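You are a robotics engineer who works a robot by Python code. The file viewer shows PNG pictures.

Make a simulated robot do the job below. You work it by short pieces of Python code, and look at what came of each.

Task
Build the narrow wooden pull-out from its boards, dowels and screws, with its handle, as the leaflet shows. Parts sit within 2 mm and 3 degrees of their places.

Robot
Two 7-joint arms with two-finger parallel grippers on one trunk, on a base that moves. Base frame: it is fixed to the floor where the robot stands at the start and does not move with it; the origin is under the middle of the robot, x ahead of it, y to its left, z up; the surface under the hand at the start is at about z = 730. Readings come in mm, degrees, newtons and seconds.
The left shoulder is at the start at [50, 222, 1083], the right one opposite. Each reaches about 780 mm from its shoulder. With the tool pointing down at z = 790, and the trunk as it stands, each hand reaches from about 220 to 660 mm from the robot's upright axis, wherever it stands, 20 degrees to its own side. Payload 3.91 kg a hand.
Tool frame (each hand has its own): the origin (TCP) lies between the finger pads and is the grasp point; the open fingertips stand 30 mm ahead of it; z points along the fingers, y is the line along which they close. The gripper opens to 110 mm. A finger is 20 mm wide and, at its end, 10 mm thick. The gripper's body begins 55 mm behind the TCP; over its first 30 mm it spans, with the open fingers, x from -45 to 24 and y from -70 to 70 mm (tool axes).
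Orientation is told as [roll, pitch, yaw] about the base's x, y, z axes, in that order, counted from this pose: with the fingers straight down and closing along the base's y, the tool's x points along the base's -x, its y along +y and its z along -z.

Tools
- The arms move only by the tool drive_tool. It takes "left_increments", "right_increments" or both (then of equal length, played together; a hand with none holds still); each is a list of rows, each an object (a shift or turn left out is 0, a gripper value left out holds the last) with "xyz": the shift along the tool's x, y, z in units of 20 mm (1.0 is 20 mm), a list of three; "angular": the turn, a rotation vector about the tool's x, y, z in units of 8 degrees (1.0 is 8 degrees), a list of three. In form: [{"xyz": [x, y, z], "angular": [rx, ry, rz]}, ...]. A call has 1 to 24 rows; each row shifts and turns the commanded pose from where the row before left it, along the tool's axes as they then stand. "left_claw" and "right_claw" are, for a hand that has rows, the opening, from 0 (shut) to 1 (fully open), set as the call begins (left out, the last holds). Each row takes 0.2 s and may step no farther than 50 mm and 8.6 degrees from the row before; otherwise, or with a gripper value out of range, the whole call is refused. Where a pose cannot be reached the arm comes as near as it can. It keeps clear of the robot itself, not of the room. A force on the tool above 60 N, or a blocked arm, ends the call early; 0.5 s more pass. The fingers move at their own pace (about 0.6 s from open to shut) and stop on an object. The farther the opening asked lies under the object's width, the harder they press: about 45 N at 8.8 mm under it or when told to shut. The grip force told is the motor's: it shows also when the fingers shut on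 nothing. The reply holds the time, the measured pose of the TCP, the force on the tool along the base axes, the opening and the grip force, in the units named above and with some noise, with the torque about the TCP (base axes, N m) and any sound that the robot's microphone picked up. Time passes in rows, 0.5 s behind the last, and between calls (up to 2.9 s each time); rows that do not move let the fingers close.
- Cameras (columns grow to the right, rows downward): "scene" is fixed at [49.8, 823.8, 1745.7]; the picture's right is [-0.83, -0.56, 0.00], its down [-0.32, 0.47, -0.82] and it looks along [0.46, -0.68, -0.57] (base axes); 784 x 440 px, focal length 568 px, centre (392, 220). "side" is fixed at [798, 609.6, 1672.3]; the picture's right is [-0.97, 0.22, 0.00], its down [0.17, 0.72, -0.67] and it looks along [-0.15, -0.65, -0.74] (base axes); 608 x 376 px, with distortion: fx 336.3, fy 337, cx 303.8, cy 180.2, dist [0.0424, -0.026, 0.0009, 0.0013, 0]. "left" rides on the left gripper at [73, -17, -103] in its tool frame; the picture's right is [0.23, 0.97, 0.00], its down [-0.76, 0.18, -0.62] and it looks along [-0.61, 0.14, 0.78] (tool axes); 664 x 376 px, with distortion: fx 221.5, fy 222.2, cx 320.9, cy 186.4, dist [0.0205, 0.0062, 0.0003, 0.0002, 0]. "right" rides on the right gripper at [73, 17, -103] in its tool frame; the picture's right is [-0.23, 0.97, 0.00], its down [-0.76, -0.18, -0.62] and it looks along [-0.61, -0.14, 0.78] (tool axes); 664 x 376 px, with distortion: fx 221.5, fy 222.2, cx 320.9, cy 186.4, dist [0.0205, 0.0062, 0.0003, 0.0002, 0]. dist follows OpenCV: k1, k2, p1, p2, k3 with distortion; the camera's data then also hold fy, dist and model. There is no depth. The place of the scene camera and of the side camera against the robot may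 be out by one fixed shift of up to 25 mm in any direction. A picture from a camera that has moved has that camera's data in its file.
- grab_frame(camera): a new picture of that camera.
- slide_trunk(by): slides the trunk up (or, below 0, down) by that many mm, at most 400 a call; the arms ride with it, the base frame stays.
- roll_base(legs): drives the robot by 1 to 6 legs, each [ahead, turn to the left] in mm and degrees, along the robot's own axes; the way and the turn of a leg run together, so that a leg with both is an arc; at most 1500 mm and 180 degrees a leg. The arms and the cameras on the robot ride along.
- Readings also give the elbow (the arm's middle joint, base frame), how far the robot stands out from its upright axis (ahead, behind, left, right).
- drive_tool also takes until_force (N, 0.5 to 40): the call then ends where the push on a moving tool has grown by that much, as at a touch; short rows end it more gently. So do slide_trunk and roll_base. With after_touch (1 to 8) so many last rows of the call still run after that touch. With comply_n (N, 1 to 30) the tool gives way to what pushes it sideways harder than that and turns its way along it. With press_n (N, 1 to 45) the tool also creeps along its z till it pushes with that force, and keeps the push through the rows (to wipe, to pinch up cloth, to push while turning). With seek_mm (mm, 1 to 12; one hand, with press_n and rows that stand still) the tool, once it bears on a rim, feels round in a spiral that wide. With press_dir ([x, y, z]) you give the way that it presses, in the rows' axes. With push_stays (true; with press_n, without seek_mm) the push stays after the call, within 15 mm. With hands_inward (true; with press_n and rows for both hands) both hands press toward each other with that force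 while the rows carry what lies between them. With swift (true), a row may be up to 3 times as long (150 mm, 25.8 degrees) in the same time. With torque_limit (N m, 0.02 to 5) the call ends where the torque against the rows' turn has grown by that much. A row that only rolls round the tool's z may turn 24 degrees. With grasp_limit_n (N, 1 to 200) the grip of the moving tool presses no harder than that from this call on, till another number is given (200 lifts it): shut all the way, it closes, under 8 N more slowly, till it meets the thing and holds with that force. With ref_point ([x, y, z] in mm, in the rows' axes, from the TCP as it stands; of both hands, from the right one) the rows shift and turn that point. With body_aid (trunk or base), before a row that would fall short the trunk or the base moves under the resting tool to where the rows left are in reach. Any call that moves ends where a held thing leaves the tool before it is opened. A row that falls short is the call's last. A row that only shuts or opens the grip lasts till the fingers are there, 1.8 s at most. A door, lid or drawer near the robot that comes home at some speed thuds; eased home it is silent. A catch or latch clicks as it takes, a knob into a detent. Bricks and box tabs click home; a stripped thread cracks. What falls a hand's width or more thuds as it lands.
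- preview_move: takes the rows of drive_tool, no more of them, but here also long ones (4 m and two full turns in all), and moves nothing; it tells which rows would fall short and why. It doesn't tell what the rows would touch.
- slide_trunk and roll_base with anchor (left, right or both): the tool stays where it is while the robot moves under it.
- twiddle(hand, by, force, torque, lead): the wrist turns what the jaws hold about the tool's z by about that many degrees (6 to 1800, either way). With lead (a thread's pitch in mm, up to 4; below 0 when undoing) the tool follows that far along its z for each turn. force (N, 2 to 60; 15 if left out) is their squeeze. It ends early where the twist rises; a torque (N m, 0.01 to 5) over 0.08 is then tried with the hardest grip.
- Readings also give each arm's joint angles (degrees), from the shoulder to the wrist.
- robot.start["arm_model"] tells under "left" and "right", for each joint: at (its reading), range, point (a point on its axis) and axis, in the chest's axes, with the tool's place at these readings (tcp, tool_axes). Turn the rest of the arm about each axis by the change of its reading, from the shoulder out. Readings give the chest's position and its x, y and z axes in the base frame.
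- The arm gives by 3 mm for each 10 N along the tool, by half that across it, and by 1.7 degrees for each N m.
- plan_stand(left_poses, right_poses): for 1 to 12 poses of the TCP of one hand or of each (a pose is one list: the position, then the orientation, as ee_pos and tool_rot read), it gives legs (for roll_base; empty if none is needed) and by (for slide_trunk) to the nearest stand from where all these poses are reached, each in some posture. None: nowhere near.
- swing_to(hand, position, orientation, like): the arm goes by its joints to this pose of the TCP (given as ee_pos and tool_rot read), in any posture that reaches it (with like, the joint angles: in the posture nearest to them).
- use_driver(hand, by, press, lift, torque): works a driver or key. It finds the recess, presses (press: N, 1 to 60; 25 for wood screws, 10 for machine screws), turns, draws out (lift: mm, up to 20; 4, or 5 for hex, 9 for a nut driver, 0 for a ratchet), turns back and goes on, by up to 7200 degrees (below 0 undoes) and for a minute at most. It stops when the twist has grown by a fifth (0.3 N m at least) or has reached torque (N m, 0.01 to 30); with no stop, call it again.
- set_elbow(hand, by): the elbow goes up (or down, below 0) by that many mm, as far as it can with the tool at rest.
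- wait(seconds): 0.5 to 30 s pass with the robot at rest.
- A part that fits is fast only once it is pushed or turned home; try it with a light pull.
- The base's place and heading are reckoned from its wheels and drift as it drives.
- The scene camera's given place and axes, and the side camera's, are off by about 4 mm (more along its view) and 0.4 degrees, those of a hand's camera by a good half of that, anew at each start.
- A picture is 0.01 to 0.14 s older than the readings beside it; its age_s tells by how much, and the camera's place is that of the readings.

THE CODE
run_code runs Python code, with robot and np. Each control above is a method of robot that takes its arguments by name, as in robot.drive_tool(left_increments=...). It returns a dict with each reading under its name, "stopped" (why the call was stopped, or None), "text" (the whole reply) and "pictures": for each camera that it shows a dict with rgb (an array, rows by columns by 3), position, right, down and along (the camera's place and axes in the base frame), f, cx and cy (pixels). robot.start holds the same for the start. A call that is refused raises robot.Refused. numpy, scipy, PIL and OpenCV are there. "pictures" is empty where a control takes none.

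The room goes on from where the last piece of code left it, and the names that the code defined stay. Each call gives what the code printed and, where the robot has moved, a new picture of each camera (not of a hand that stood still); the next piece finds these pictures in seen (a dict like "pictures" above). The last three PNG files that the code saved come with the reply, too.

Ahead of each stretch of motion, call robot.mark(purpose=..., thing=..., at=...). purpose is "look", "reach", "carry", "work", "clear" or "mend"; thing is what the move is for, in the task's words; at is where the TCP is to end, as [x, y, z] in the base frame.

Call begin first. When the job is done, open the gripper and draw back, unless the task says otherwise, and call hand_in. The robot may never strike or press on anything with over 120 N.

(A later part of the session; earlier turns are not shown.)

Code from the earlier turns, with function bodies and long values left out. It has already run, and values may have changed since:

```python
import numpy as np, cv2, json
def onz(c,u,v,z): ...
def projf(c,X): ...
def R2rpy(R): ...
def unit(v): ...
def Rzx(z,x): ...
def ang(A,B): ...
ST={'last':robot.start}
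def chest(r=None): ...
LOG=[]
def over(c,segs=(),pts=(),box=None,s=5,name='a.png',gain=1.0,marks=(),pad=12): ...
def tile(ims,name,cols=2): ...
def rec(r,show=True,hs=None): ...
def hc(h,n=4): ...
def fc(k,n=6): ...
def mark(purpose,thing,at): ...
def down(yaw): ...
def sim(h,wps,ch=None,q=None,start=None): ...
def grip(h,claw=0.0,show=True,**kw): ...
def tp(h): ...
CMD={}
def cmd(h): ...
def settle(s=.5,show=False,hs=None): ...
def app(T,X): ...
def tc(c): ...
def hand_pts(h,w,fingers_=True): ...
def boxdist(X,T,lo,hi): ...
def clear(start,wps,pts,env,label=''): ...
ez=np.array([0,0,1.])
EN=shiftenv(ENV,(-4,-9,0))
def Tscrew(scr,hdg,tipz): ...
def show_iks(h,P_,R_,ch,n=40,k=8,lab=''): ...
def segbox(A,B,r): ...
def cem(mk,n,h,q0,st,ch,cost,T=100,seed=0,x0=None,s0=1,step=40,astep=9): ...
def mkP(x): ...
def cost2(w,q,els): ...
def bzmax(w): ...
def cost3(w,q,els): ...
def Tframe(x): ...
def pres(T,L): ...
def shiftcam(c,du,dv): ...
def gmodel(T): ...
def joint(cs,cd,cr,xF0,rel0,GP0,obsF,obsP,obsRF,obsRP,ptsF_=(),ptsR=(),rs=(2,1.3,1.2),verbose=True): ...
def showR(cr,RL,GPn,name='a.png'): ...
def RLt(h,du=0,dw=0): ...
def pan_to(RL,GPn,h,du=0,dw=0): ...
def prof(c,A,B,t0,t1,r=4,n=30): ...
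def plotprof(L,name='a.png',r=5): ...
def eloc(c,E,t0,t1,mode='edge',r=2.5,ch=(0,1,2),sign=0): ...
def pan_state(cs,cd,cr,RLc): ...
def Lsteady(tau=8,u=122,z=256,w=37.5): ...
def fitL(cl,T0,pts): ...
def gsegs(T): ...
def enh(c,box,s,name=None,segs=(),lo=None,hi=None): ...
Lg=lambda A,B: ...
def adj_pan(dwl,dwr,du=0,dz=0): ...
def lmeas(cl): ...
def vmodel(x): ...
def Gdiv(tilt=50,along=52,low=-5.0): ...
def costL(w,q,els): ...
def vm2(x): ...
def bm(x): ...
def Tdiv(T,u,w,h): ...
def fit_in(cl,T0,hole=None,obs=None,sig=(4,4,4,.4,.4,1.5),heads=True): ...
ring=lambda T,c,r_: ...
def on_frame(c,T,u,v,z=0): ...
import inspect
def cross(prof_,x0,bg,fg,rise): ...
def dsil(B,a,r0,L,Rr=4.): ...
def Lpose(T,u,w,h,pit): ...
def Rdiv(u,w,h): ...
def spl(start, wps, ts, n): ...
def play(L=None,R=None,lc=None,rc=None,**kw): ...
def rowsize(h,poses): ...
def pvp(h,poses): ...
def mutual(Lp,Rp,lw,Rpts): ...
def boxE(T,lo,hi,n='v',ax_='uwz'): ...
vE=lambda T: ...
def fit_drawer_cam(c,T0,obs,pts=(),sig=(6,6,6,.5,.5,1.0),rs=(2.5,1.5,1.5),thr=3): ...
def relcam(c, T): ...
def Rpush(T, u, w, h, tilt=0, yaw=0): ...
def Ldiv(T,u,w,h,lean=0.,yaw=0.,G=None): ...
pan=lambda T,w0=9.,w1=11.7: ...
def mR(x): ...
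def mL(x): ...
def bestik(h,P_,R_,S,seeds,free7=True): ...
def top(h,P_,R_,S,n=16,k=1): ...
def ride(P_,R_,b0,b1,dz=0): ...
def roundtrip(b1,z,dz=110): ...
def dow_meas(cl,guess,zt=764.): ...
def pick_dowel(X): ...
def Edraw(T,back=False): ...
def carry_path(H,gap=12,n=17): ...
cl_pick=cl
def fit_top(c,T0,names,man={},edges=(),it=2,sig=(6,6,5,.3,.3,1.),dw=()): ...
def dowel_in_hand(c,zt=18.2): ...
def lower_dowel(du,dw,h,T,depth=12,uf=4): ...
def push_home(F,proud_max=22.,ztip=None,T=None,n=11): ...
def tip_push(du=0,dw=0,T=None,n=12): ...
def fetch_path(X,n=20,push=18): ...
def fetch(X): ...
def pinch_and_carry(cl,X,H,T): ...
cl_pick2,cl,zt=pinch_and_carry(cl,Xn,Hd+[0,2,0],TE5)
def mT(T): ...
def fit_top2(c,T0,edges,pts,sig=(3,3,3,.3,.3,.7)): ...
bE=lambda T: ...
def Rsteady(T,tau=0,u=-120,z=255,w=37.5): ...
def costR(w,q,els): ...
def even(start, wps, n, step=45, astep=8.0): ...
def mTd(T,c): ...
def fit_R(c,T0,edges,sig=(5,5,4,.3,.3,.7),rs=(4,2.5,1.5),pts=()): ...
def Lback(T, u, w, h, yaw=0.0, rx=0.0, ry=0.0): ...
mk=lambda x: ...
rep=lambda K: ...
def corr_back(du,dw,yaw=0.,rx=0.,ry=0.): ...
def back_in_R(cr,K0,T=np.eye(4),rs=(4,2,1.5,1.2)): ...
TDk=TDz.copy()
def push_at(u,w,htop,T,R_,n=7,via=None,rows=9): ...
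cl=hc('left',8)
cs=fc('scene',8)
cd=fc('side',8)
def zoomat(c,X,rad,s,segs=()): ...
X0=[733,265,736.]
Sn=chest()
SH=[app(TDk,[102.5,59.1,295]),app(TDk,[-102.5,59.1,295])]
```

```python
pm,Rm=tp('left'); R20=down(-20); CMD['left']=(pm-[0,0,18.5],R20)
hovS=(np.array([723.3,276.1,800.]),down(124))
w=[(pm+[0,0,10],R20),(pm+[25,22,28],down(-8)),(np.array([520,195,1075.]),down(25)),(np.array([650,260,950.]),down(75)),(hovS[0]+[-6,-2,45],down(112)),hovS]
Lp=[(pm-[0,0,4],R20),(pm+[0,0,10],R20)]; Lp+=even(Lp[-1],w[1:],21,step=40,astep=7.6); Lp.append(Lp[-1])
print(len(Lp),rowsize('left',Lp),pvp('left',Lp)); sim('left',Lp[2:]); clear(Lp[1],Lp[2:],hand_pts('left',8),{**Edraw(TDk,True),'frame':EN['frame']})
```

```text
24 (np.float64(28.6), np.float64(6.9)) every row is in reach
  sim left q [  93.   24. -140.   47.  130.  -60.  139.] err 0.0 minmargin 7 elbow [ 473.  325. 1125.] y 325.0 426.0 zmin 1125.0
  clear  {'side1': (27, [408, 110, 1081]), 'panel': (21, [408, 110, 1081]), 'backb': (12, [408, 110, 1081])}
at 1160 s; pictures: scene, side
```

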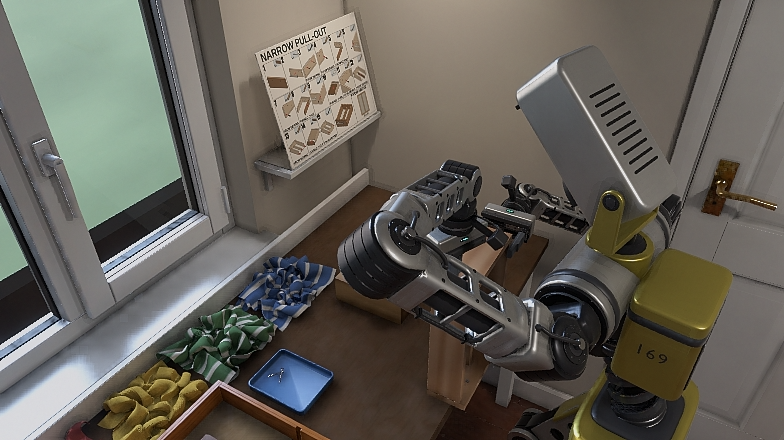

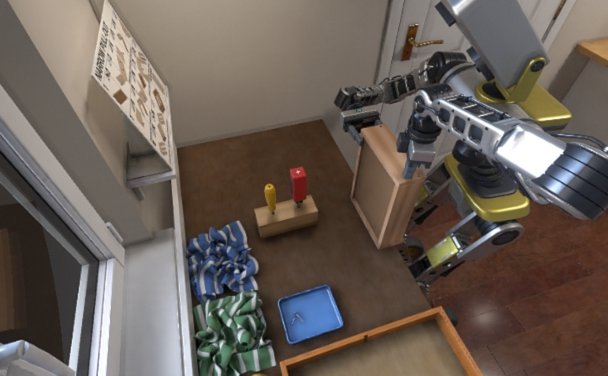

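```python
mark('reach','wood screw',hovS[0])
r=play(L=Lp[:2]); CMD.pop('left',None)
Lp=even(cmd('left'),w[1:],20,step=40,astep=7.6); Lp.append(Lp[-1]); print(rowsize('left',Lp))
r=play(L=Lp,lc=0.075)
r=rec(robot.set_elbow(hand='left',by=-85),True,['left']); CMD.pop('left',None)
cl=hc('left',12); over(cl,box=(0,0,664,376),s=2,name='a.png'); enh(cl,(280,70,380,170),10,name='b.png');
```

```text
t=1160.8 stopped=None
  L p=[ 408.2  108.3 1081.9] rpy=[ -0.   -0.1 -20.1] F=[0.0, 0.5, -0.4] T=[0.01, -0.01, 0.0] w=0.0 g=34.4 q=[141, 37, -110, 128, 131, -79, 63] el=[360, 392, 1314]
  | stops so far: 2, the hardest at 65 N
  err left [-0.2  1.5 -1.4] 0.12
(np.float64(29.9), np.float64(7.2))
t=1165.4 stopped=None
  L p=[723.4 275.6 799. ] rpy=[  0.   -0.1 124.2] F=[-0.8, -0.9, -1.2] T=[-0.01, -0.02, -0.03] w=7.9 g=0.1 q=[89, 28, -124, 47, 114, -64, 142] el=[467, 346, 1104]
  | stops so far: 2, the hardest at 65 N
  err left [-0.1  0.5  1. ] 0.22
t=1167.1 stopped=None
  L p=[723.6 275.3 799.1] rpy=[  0.1  -0.  124.1] F=[-0.9, 0.1, 0.1] T=[0.0, -0.01, 0.02] w=7.9 g=0.0 q=[67, 29, -67, 47, 68, -84, 143] el=[446, 347, 1022]
  | stops so far: 2, the hardest at 65 N
at 1167 s; pictures: scene, left, side, a.png, b.png
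```

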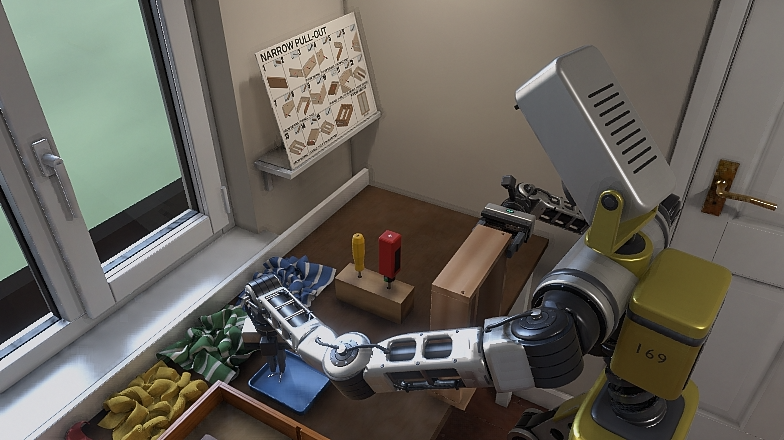

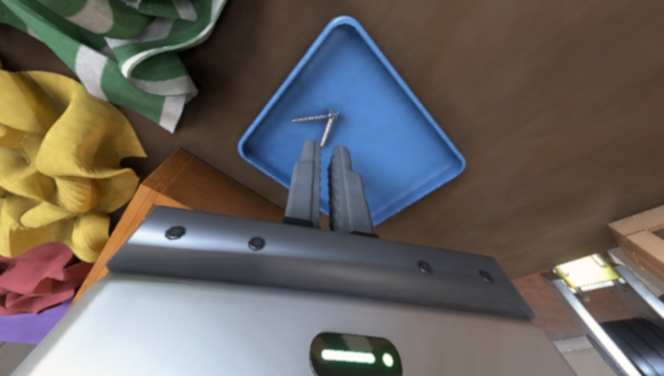

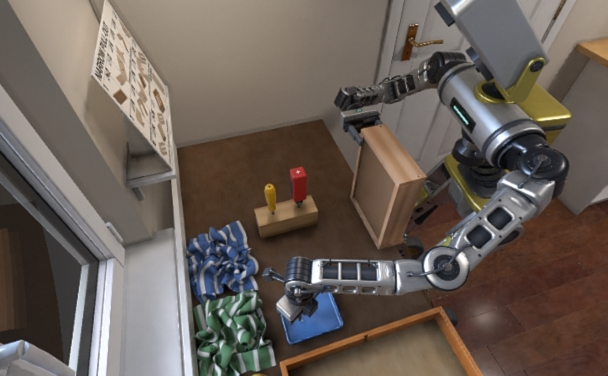

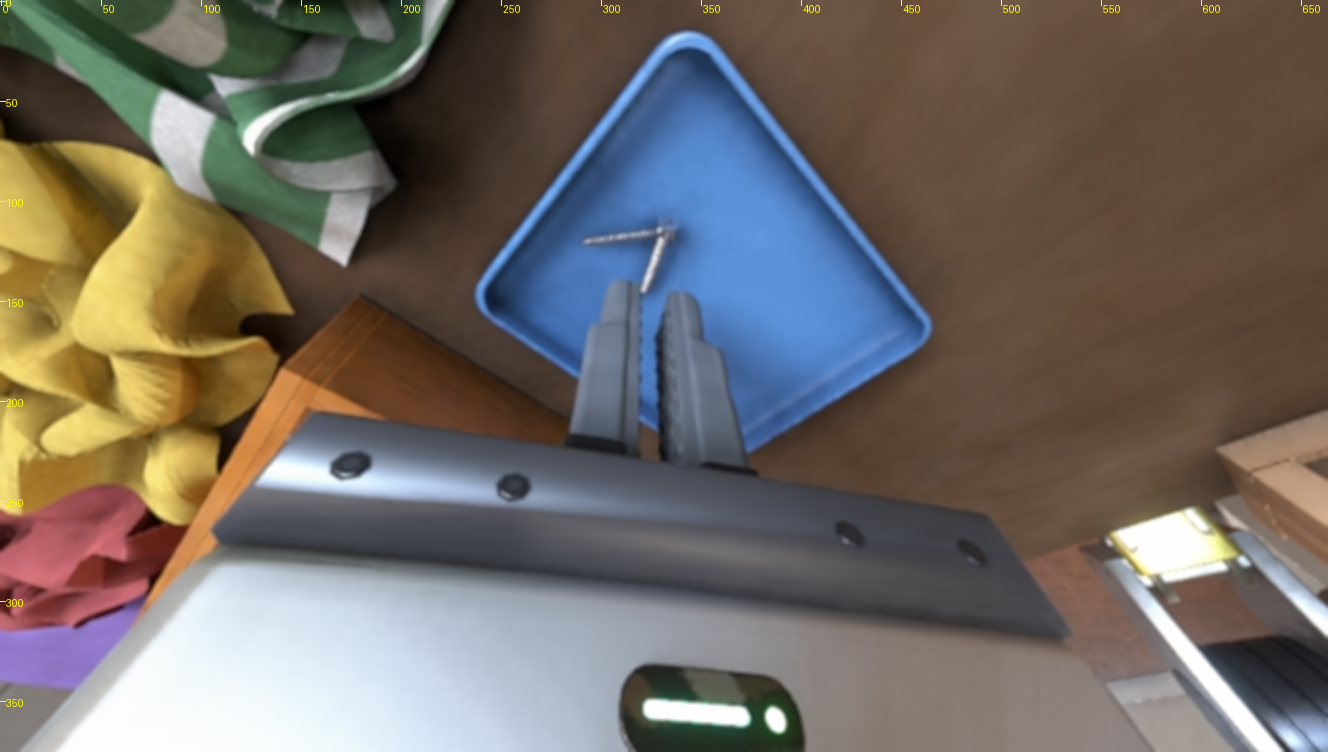

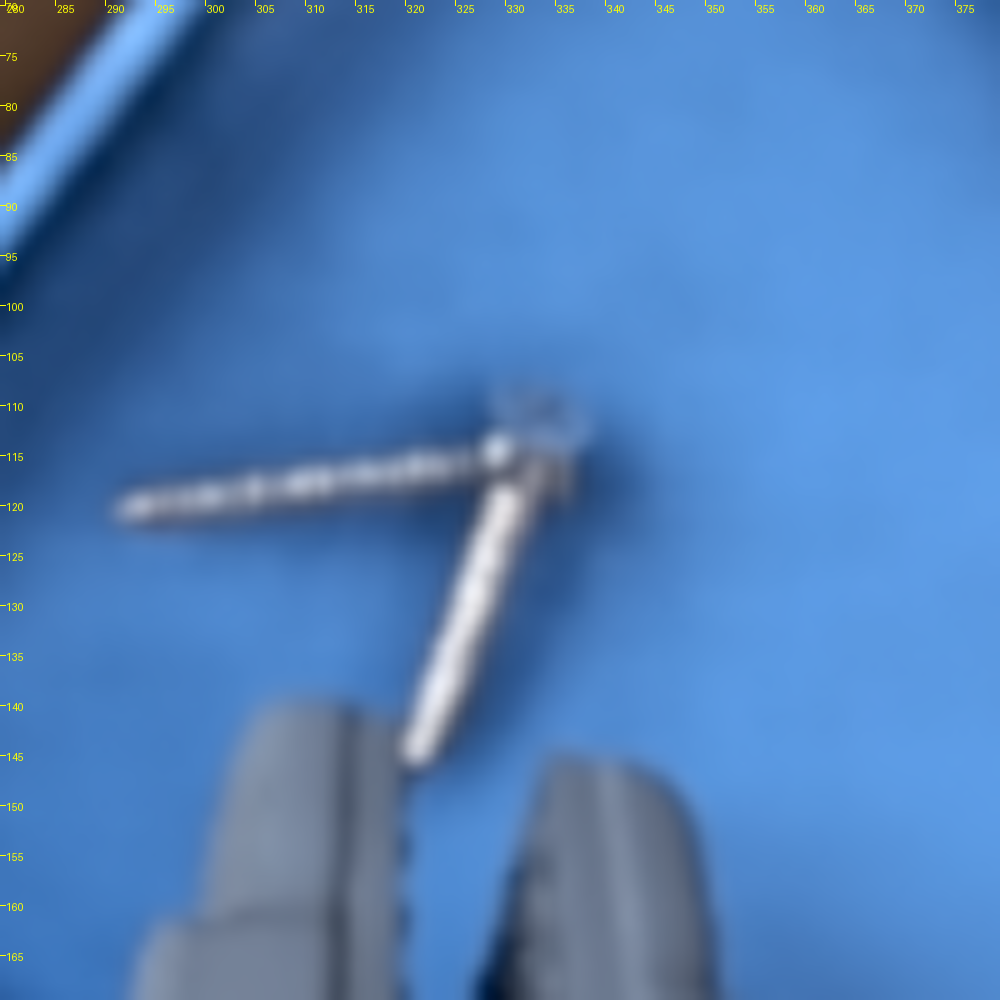

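```python
t2=onz(cl,320.9,146.2,735.2); t3=onz(cl,290.8,120.5,735.2)
for z in(737.8,740,742,744):
    h2=onz(cl,333.4,110.8,z); h3=onz(cl,336.3,114.6,z); print(z,'ws2',h2.round(1),round(np.linalg.norm(h2-t2),1),'ws3',h3.round(1),round(np.linalg.norm(h3-t3),1))
print(t2.round(1),t3.round(1))
print('cs',projf(cs,[t2,onz(cl,333.4,110.8,742),t3,onz(cl,336.3,114.6,737.8)]).round(1).tolist())
enh(cl,(315,100,345,130),30,name='a.png');
```

```text
737.8 ws2 [732.3 257.4 737.8] 31.9 ws3 [728.7 257.6 737.8] 35.1
740 ws2 [733.  256.9 740. ] 32.9 ws3 [729.4 257.2 740. ] 35.3
742 ws2 [733.6 256.5 742. ] 33.9 ws3 [730.1 256.8 742. ] 35.7
744 ws2 [734.2 256.1 744. ] 35.0 ws3 [730.7 256.3 744. ] 36.2
[716.3 284.8 735.2] [748.2 286.8 735.2]
cs [[281.2, 379.7], [284.1, 365.8], [270.1, 373.8], [285.5, 368.4]]
at 1167 s; pictures: a.png
```

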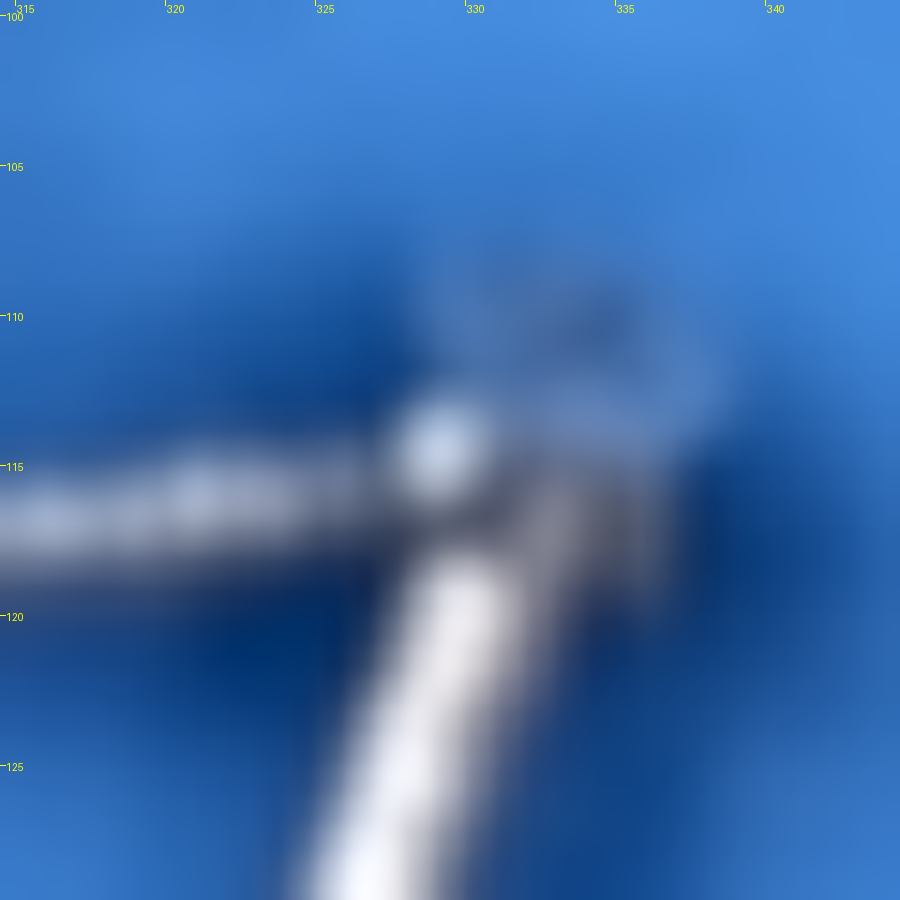

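```python
import inspect
cl=hc('left',8)
W2=(np.array([734.2,256.1,744.]),np.array([716.3,284.8,735.2])); W3=(np.array([728.7,257.6,737.8]),np.array([748.2,286.8,735.2]))
over(cl,box=(0,0,664,376),s=1.6,name='a.png')
over(cl,segs=[W2,W3],box=(270,90,370,190),s=9,name='b.png')
print(tp('left'))
```

```text
(array([723.58, 275.26, 799.09]), array([[ 0.56, -0.83, -0.  ],
       [-0.83, -0.56, -0.  ],
       [-0.  ,  0.  , -1.  ]]))
at 1167 s; pictures: a.png, b.png
```

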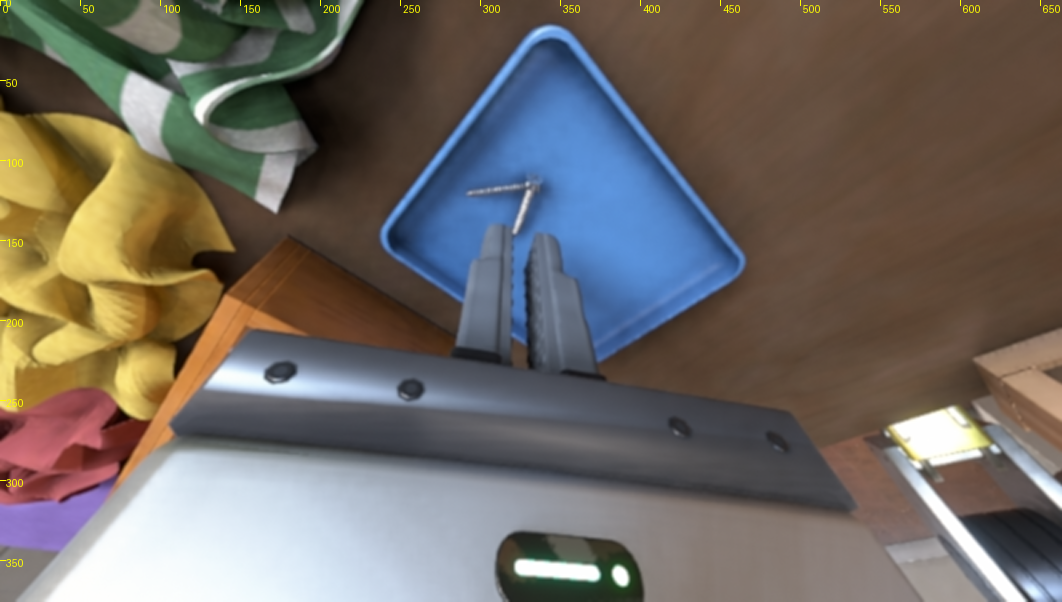

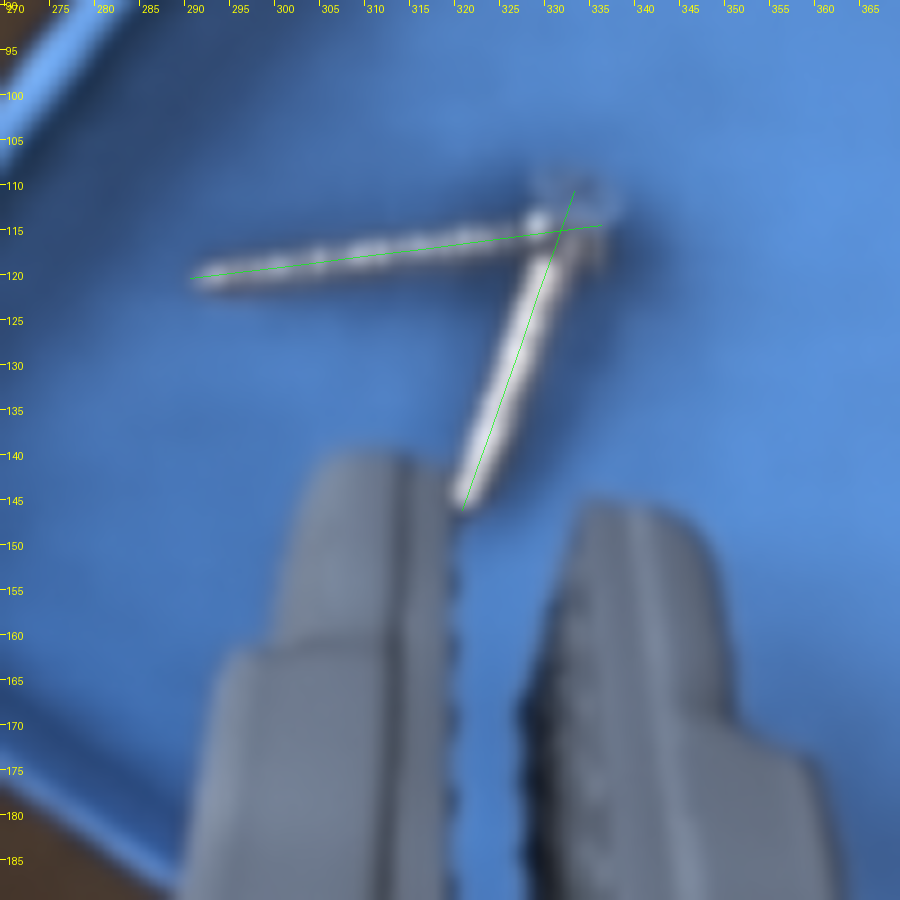

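```python
def tilt_pick(Hh,Tt_,tilt,s_far,zc):
    a=Hh-Tt_; a=a.copy(); a[2]=0; a=unit(a); c,s=np.cos(np.radians(tilt)),np.sin(np.radians(tilt))
    x=a*c+ez*s; z=-ez*c+a*s; R_=Rzx(z,x); cor=np.r_[(Tt_+a*(35-s_far)*.97)[:2],zc]
    return cor+10*x-30*z,R_
Pk,Rk=tilt_pick(W2[0],W2[1],18,28.5,734)
print(Pk.round(1),R2rpy(Rk).round(1))
w=even(cmd('left'),[(Pk+ez*11,Rk)],4)
print(rowsize('left',w),pvp('left',w)); sim('left',[(Pk+ez*11,Rk),(Pk,Rk)])
cl_a=cl
```

```text
[719.8 279.2 765.6] [  0.  18. 122.]
(np.float64(5.8), np.float64(4.5)) every row is in reach
  sim left q [ 56.  38. -59.  55.  76. -69. 135.] err 0.0 minmargin 30 elbow [411. 391. 994.] y 364.0 395.0 zmin 994.0
at 1167 s; pictures: scene, side
```

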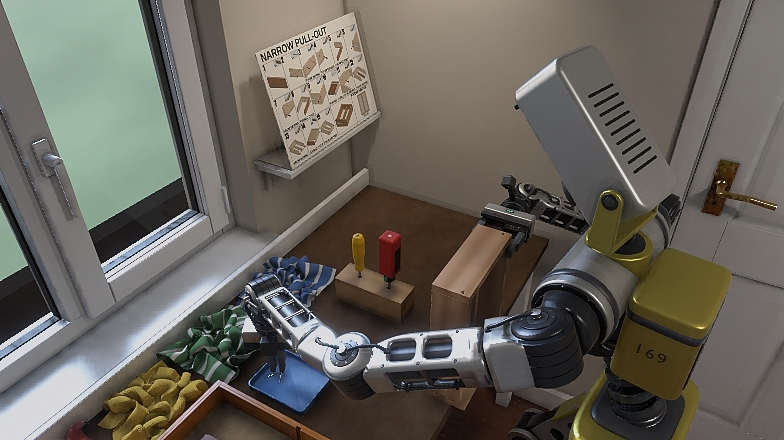

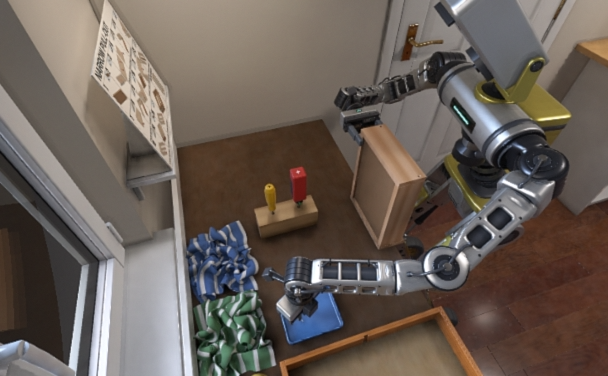

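```python
print({k:(v[0][:3,3].round().tolist(),v[1],v[2]) for k,v in EN.items()})
clear(tp('left'),[(Pk+ez*11,Rk),(Pk,Rk)],hand_pts('left',8),EN,'pick')
```

```text
{'table': ([378.0, 91.0, 729.0], (0, -640, -25), (680, 900, 0)), 'wall': ([378.0, 91.0, 729.0], (-900, -700, -700), (800, -648, 1500)), 'block': ([691.0, -42.0, 729.0], (-96, -35, 0), (96, 35, 70)), 'yellow': ([741.0, -36.0, 729.0], (-20, -20, 70), (20, 20, 200)), 'red': ([649.0, -45.0, 729.0], (-24, -24, 70), (24, 26, 228)), 'frame': ([378.0, 91.0, 729.0], (0, 250, 0), (440, 900, 60)), 'tray': ([696.0, 270.0, 729.0], (-80, -62, 0), (80, 62, 20)), 'sides': ([461.0, -292.0, 729.0], (-38, -140, 0), (38, 140, 15)), 'back': ([494.0, 266.0, 729.0], (-110, -38, 0), (110, 38, 15))}
  clear pick {'table': (5, [720, 279, 766]), 'frame': (16, [720, 279, 766]), 'tray': (-10, [720, 279, 766])}
at 1167 s; pictures: none, as the robot has not moved
```

```python
mark('reach','wood screw',Pk)
r=play(L=w)
cl=hc('left',8); t=tc(cl)
Pn,Rn=cl['tcp']
drop=[np.array([Pn+Rn@np.array([x,y,30]) for x,y in[(-10,s*4),(10,s*4),(10,s*14),(-10,s*14),(-10,s*4)]])-ez*(Pn[2]-Pk[2]) for s in(1,-1)]
over(cl,segs=[W2,W3],box=(280,110,360,190),s=11,name='a.png')
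over(cl,segs=drop,box=(280,110,360,190),s=11,name='b.png')
```

```text
t=1168.5 stopped=None
  L p=[720.6 281.3 775.7] rpy=[ -0.1  18.1 121.6] F=[0.3, -0.1, 0.5] T=[-0.02, 0.0, 0.02] w=7.9 g=0.1 q=[57, 38, -58, 56, 76, -70, 135] el=[410, 394, 1001]
  | stops so far: 2, the hardest at 65 N
  err left [-0.9 -2.   1. ] 0.4
at 1168 s; pictures: scene, left, side, a.png, b.png
```

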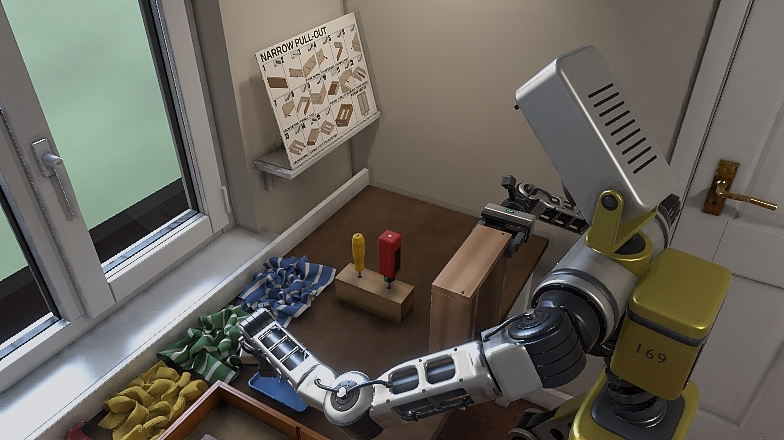

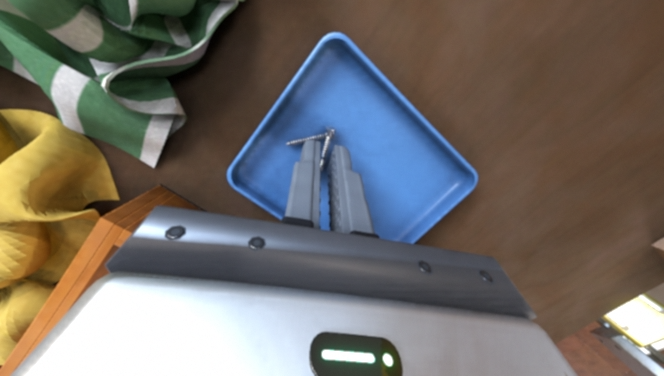

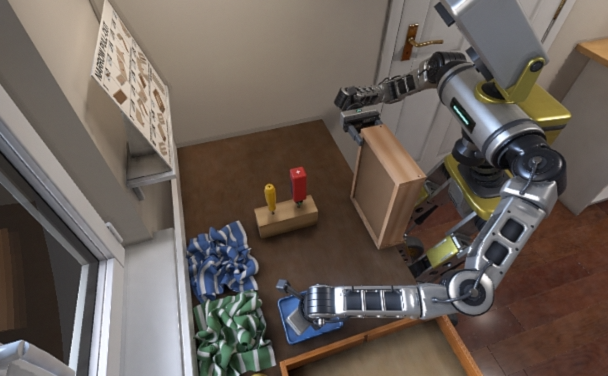

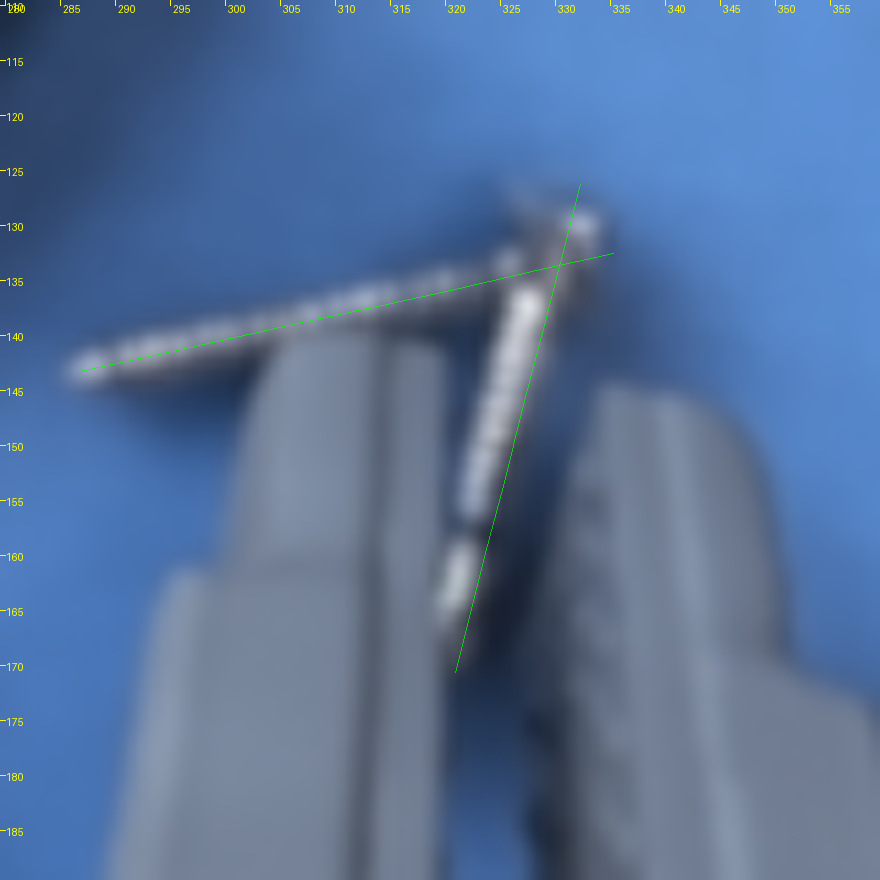

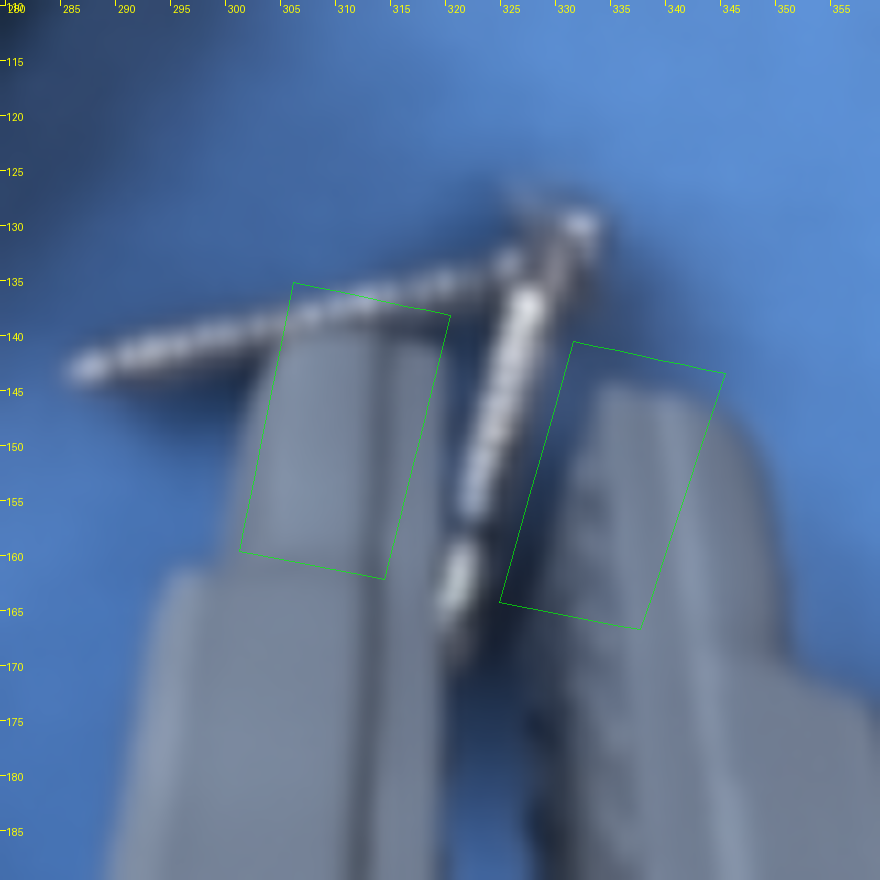

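```python
Tt=onz(cl,320.4,169.8,735.2); M=onz(cl,327.6,137,741.0); a=M-Tt; print(Tt.round(1),M.round(1),np.degrees(np.arctan2(a[1],a[0])))
Hh=Tt+unit(a)*35; print(Hh.round(1))
Pk2,Rk2=tilt_pick(Hh,Tt,18,28.5,734); d=Pk2-Pn; print(d.round(1),(Rn.T@d).round(1),ang(Rk2,Rn))
P0,R0=cmd('left'); dd=np.r_[d[:2],0]
w=[(P0+dd-ez*3,R0),(P0+dd-ez*6,R0)]+[(P0+dd-ez*(6+k*1.2),R0) for k in range(1,7)]
r=play(L=w,until_force=2.5)
cl=hc('left',8); over(cl,box=(280,110,360,190),s=11,name='a.png')
```

```text
[717.  284.6 735.2] [731.1 263.3 741. ] -56.539576871695516
[735.8 256.1 743. ]
[ -0.   -2.2 -10. ] [-1.4  1.2 10.1] 1.8812700455863145
t=1170.7 stopped=stopped in row 8 (left hand): the force on the tool changed by as much as was asked; the commanded pose now lies on the row's line, as far along as the tool got
  L p=[720.  279.9 767.2] rpy=[ -0.1  18.2 121.6] F=[-0.5, 1.0, 0.3] T=[-0.03, -0.02, 0.01] w=7.9 g=0.1 q=[56, 37, -58, 55, 76, -69, 134] el=[409, 387, 993]
  | stops so far: 2, the hardest at 65 N | stopped in row 8 (left hand): the force on the tool changed by as much as was asked; the commanded pose now lies on the row's line, as far along as the tool got
  err left [-0.3 -2.8 -3.7] 0.35
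at 1171 s; pictures: scene, left, side, a.png
```

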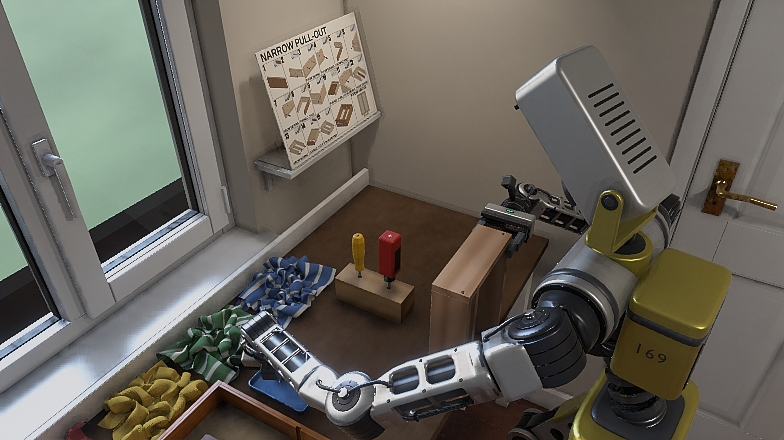

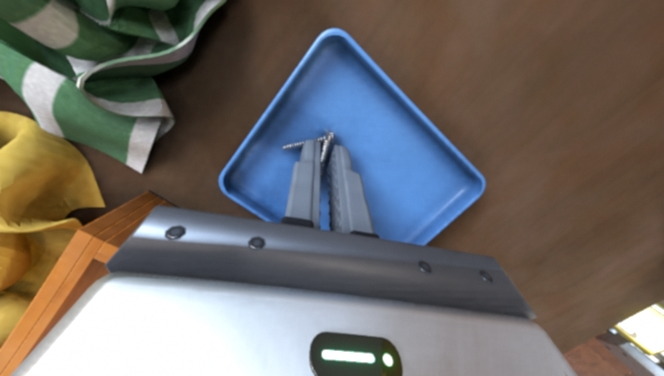

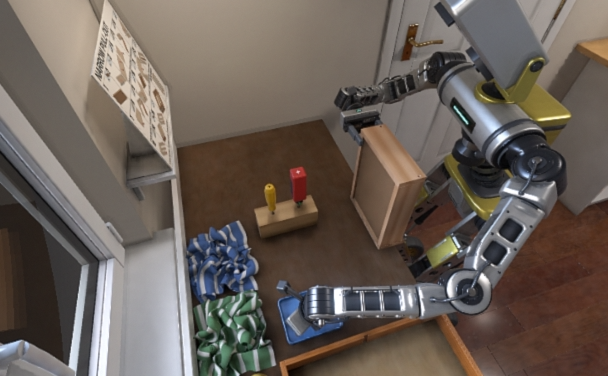

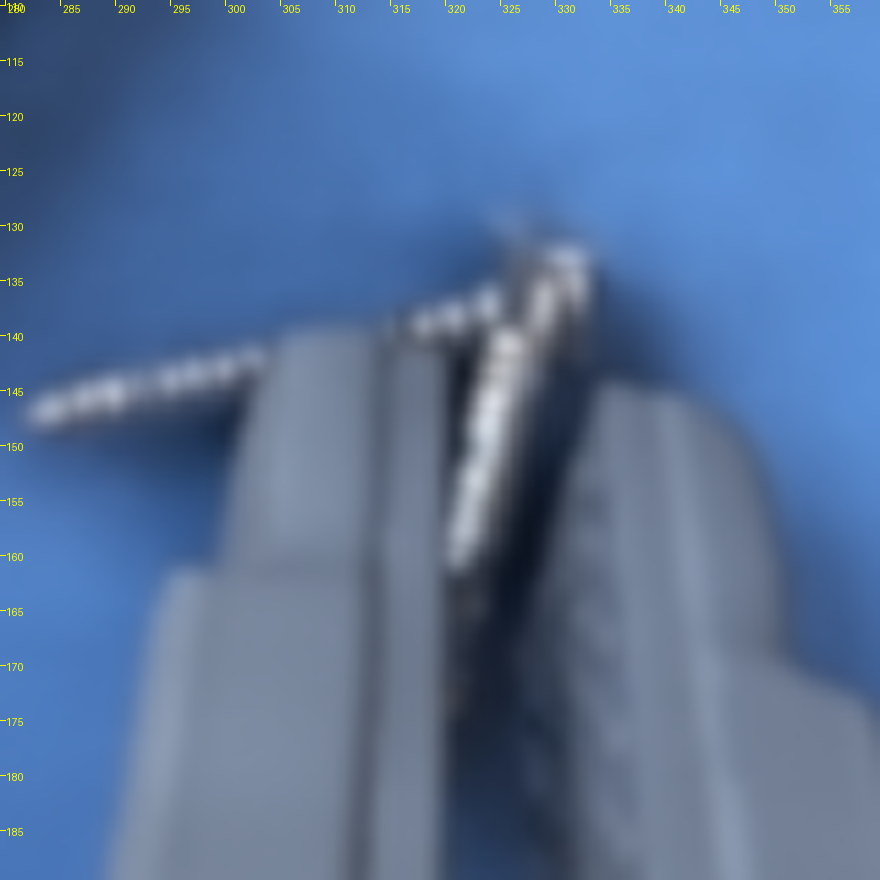

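```python
r0=settle(1.0); F0=np.array(r0['left_ft_force']);T0=np.array(r0['left_ft_torque']); print(F0,T0)
print(r0['text'][:900])
P0,R0=cmd('left')
w=[(P0-ez*1.3,R0)]*5
r=play(L=w)
print(r['text'][:900])
F=np.array(r['left_ft_force'])-F0;T=np.array(r['left_ft_torque'])-T0
print(R0.T@F,R0.T@T)
cl=hc('left',8); over(cl,box=(280,110,360,190),s=11,name='a.png')
```

```text
[ 0.5  0.4 -0.7] [0.01 0.   0.  ]
t: 1171.7
left_ee_pos: [720.5, 278.6, 765.8]
left_tool_rot: [0.0, 18.2, 121.6]
left_ft_force: [0.5, 0.4, -0.7]
left_mean force: [0.06, -0.06, 0.07]
left_ft_torque: [0.01, 0.0, 0.0]
left_grip_width: 7.9
left_grasp_force: 0.1
left_joint angles: [55.8, 37.4, -57.9, 54.8, 75.9, -69.2, 134.3]
left_elbow: [409.8, 387.0, 993.5]
right_ee_pos: [417.5, -101.3, 1006.0]
right_tool_rot: [152.0, 90.0, 66.6]
right_ft_force: [0.2, -0.1, 0.5]
right_mean force: [-0.23, 0.15, 0.13]
right_ft_torque: [0.0, 0.03, -0.01]
right_grip_width: 74.6
right_grasp_force: 45.3
right_joint angles: [8.1, 45.3, -14.2, 123.2, -49.6, 65.8, -67.4]
right_elbow: [190.8, -414.1, 915.4]
trunk travel left (down, up): [-366.0, 117.0]
robot x, y, heading: [122.1, 19.3, -4.2]
stands out: [635.0, 293.0, 460.0, 504.0]
chest position: [122.0, 21.4, 1122.5]
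chest axes: [[0.9972, -0.0742, 0.0], [0.0742, 0.9972, 0.0], [0.0, 0.0, 1.0]]
stop
t=1172.7 stopped=None
  L p=[720.1 280.  767.1] rpy=[ -0.1  18.2 121.6] F=[-1.1, -0.7, 1.9] T=[0.04, 0.03, 0.03] w=7.9 g=0.1 q=[56, 37, -58, 55, 76, -69, 134] el=[409, 387, 993]
  | stops so far: 2, the hardest at 65 N
  err left [-0.1  0.  -1.2] 0.03
t: 1172.7
left_ee_pos: [720.5, 278.6, 765.8]
left_tool_rot: [-0.1, 18.2, 121.6]
left_ft_force: [-1.1, -0.7, 1.9]
left_mean force: [-0.42, 0.29, 1.98]
left_ft_torque: [0.04, 0.03, 0.03]
left_grip_width: 7.9
left_grasp_force: 0.1
left_joint angles: [55.8, 37.4, -57.9, 54.7, 75.9, -69.2, 134.2]
left_elbow: [409.8, 387.0, 993.5]
right_ee_pos: [417.4, -101.3, 1005.9]
right_tool_rot: [148.3, 89.9, 62.9]
right_ft_force: [0.2, -0.4, 0.3]
right_mean force: [0.42, -0.11, -0.37]
right_ft_torque: [-0.02, 0.03, 0.01]
right_grip_width: 74.6
right_grasp_force: 44.8
right_joint angles: [8.1, 45.3, -14.2, 123.2, -49.6, 65.8, -67.4]
right_elbow: [190.8, -414.1, 915.4]
left joints allow a turn about the tool's z of: [300.0, -40.0]
trunk travel left (down, up): [-366.0, 117.0]
robot x, y, heading: [122.1, 19.3, -4.2]
stands out: [635.0, 293.0, 459.0, 504.0]
chest position: [121.9, 21.3, 1122.5]
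chest axes: 
[ 0.9   1.94 -2.44] [ 0.   -0.04 -0.03]
at 1173 s; pictures: scene, side, a.png
```

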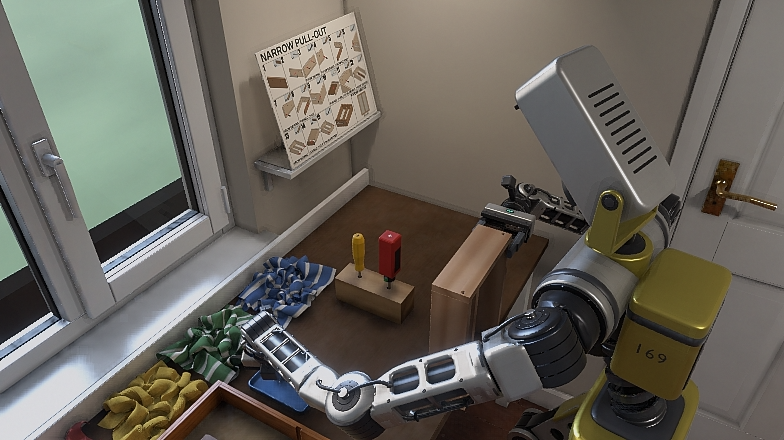

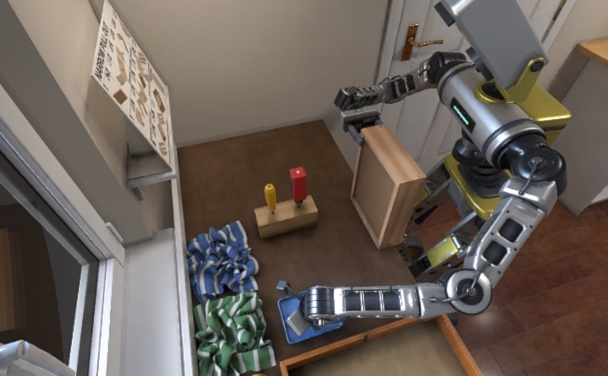

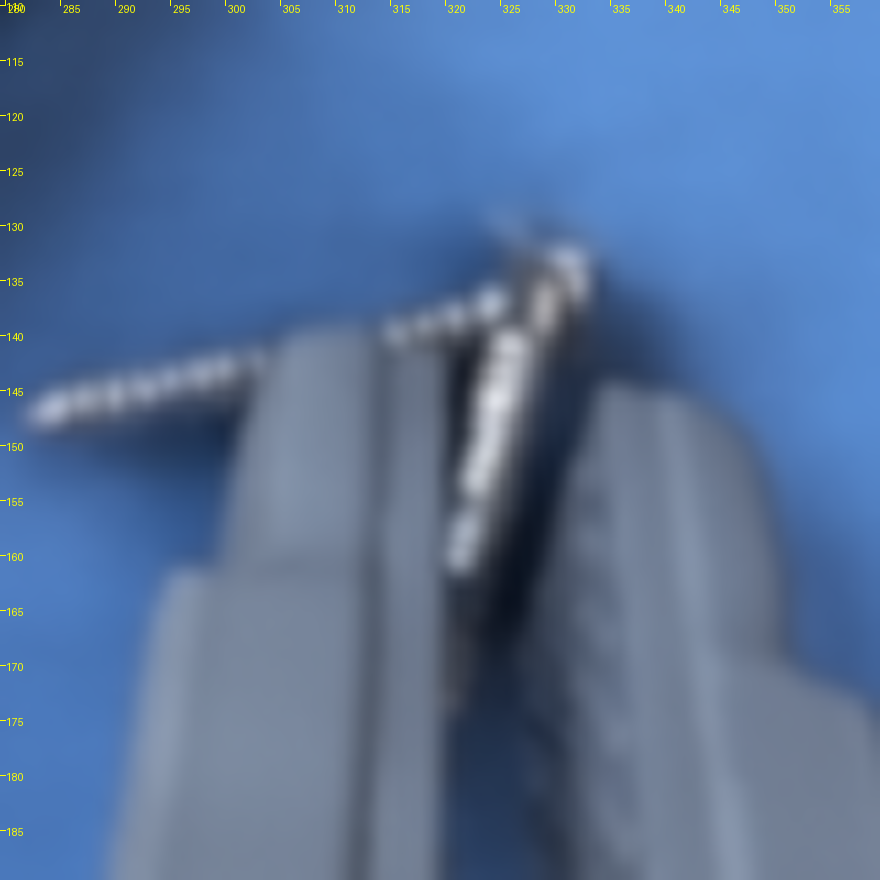

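```python
g=robot.grab_frame(camera='left'); print([k for k in g.keys()])
if 'left_ft_torque' in g:
    A=np.array([np.r_[x['left_ft_force'],x['left_ft_torque'],x['t']] for x in (robot.grab_frame(camera='left') for _ in range(40))])
    print(A.mean(0).round(3),A.std(0).round(3)); print(R0.T@A.mean(0)[:3],(R0.T@A.mean(0)[3:6]).round(4))
```

```text
['stopped', 'text', 'taken', 'pictures']
at 1173 s; pictures: none, as the robot has not moved
```

```python
A=np.array([np.r_[x['left_mean force'],x['left_ft_torque']] for x in (settle(.5) for _ in range(10))])
print(A.mean(0).round(3),A.std(0).round(3)); print(R0.T@A.mean(0)[:3],(R0.T@A.mean(0)[3:6]).round(4))
Fm=R0.T@A.mean(0)[:3]
for c in[(-10,0,30),(-10,-9,30),(8,-12,30)]: print(c,(np.cross(np.array(c)/1000,Fm)).round(4))
```

```text
[ 0.21 -0.05  2.42  0.01 -0.01  0.  ] [0.2  0.23 0.2  0.03 0.02 0.02]
[ 0.9  -0.16 -2.26] [ 0.01 -0.01  0.  ]
(-10, 0, 30) [0. 0. 0.]
(-10, -9, 30) [0.03 0.   0.01]
(8, -12, 30) [0.03 0.05 0.01]
at 1178 s; pictures: scene, right, side
```

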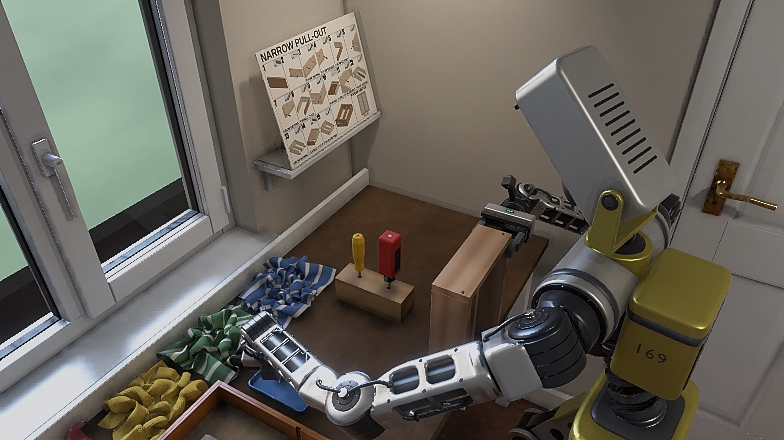

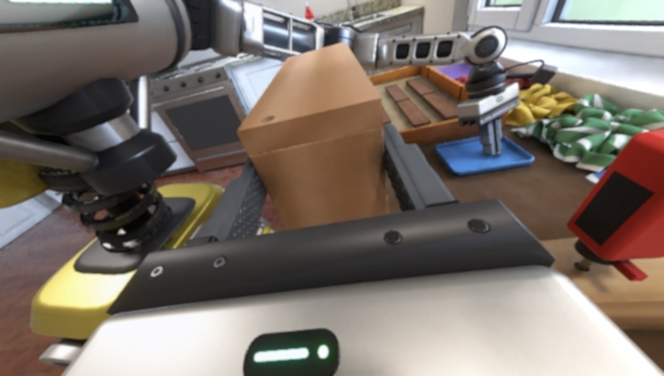

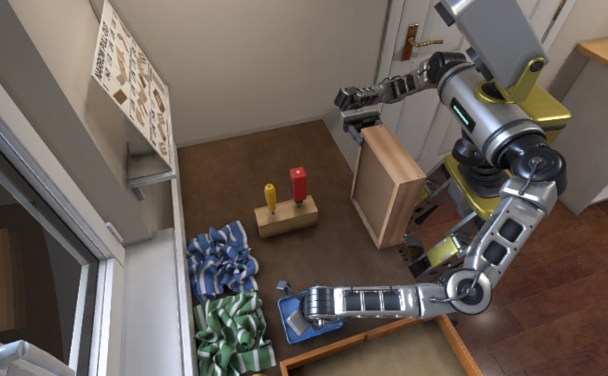

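```python
r=grip('left',0.0,grasp_limit_n=20)
cl=hc('left',8); i1=over(cl,box=(280,110,360,190),s=8,name=None); tile([i1],'a.png',1)
```

```text
t=1178.5 stopped=None
  L p=[719.8 279.8 767.3] rpy=[ -0.1  18.2 121.6] F=[-0.2, -0.5, 4.4] T=[-0.01, 0.05, 0.05] w=2.5 g=45.2 q=[56, 37, -58, 55, 76, -69, 134] el=[409, 387, 993]
  | stops so far: 2, the hardest at 65 N
at 1179 s; pictures: scene, right, left, side, a.png
```

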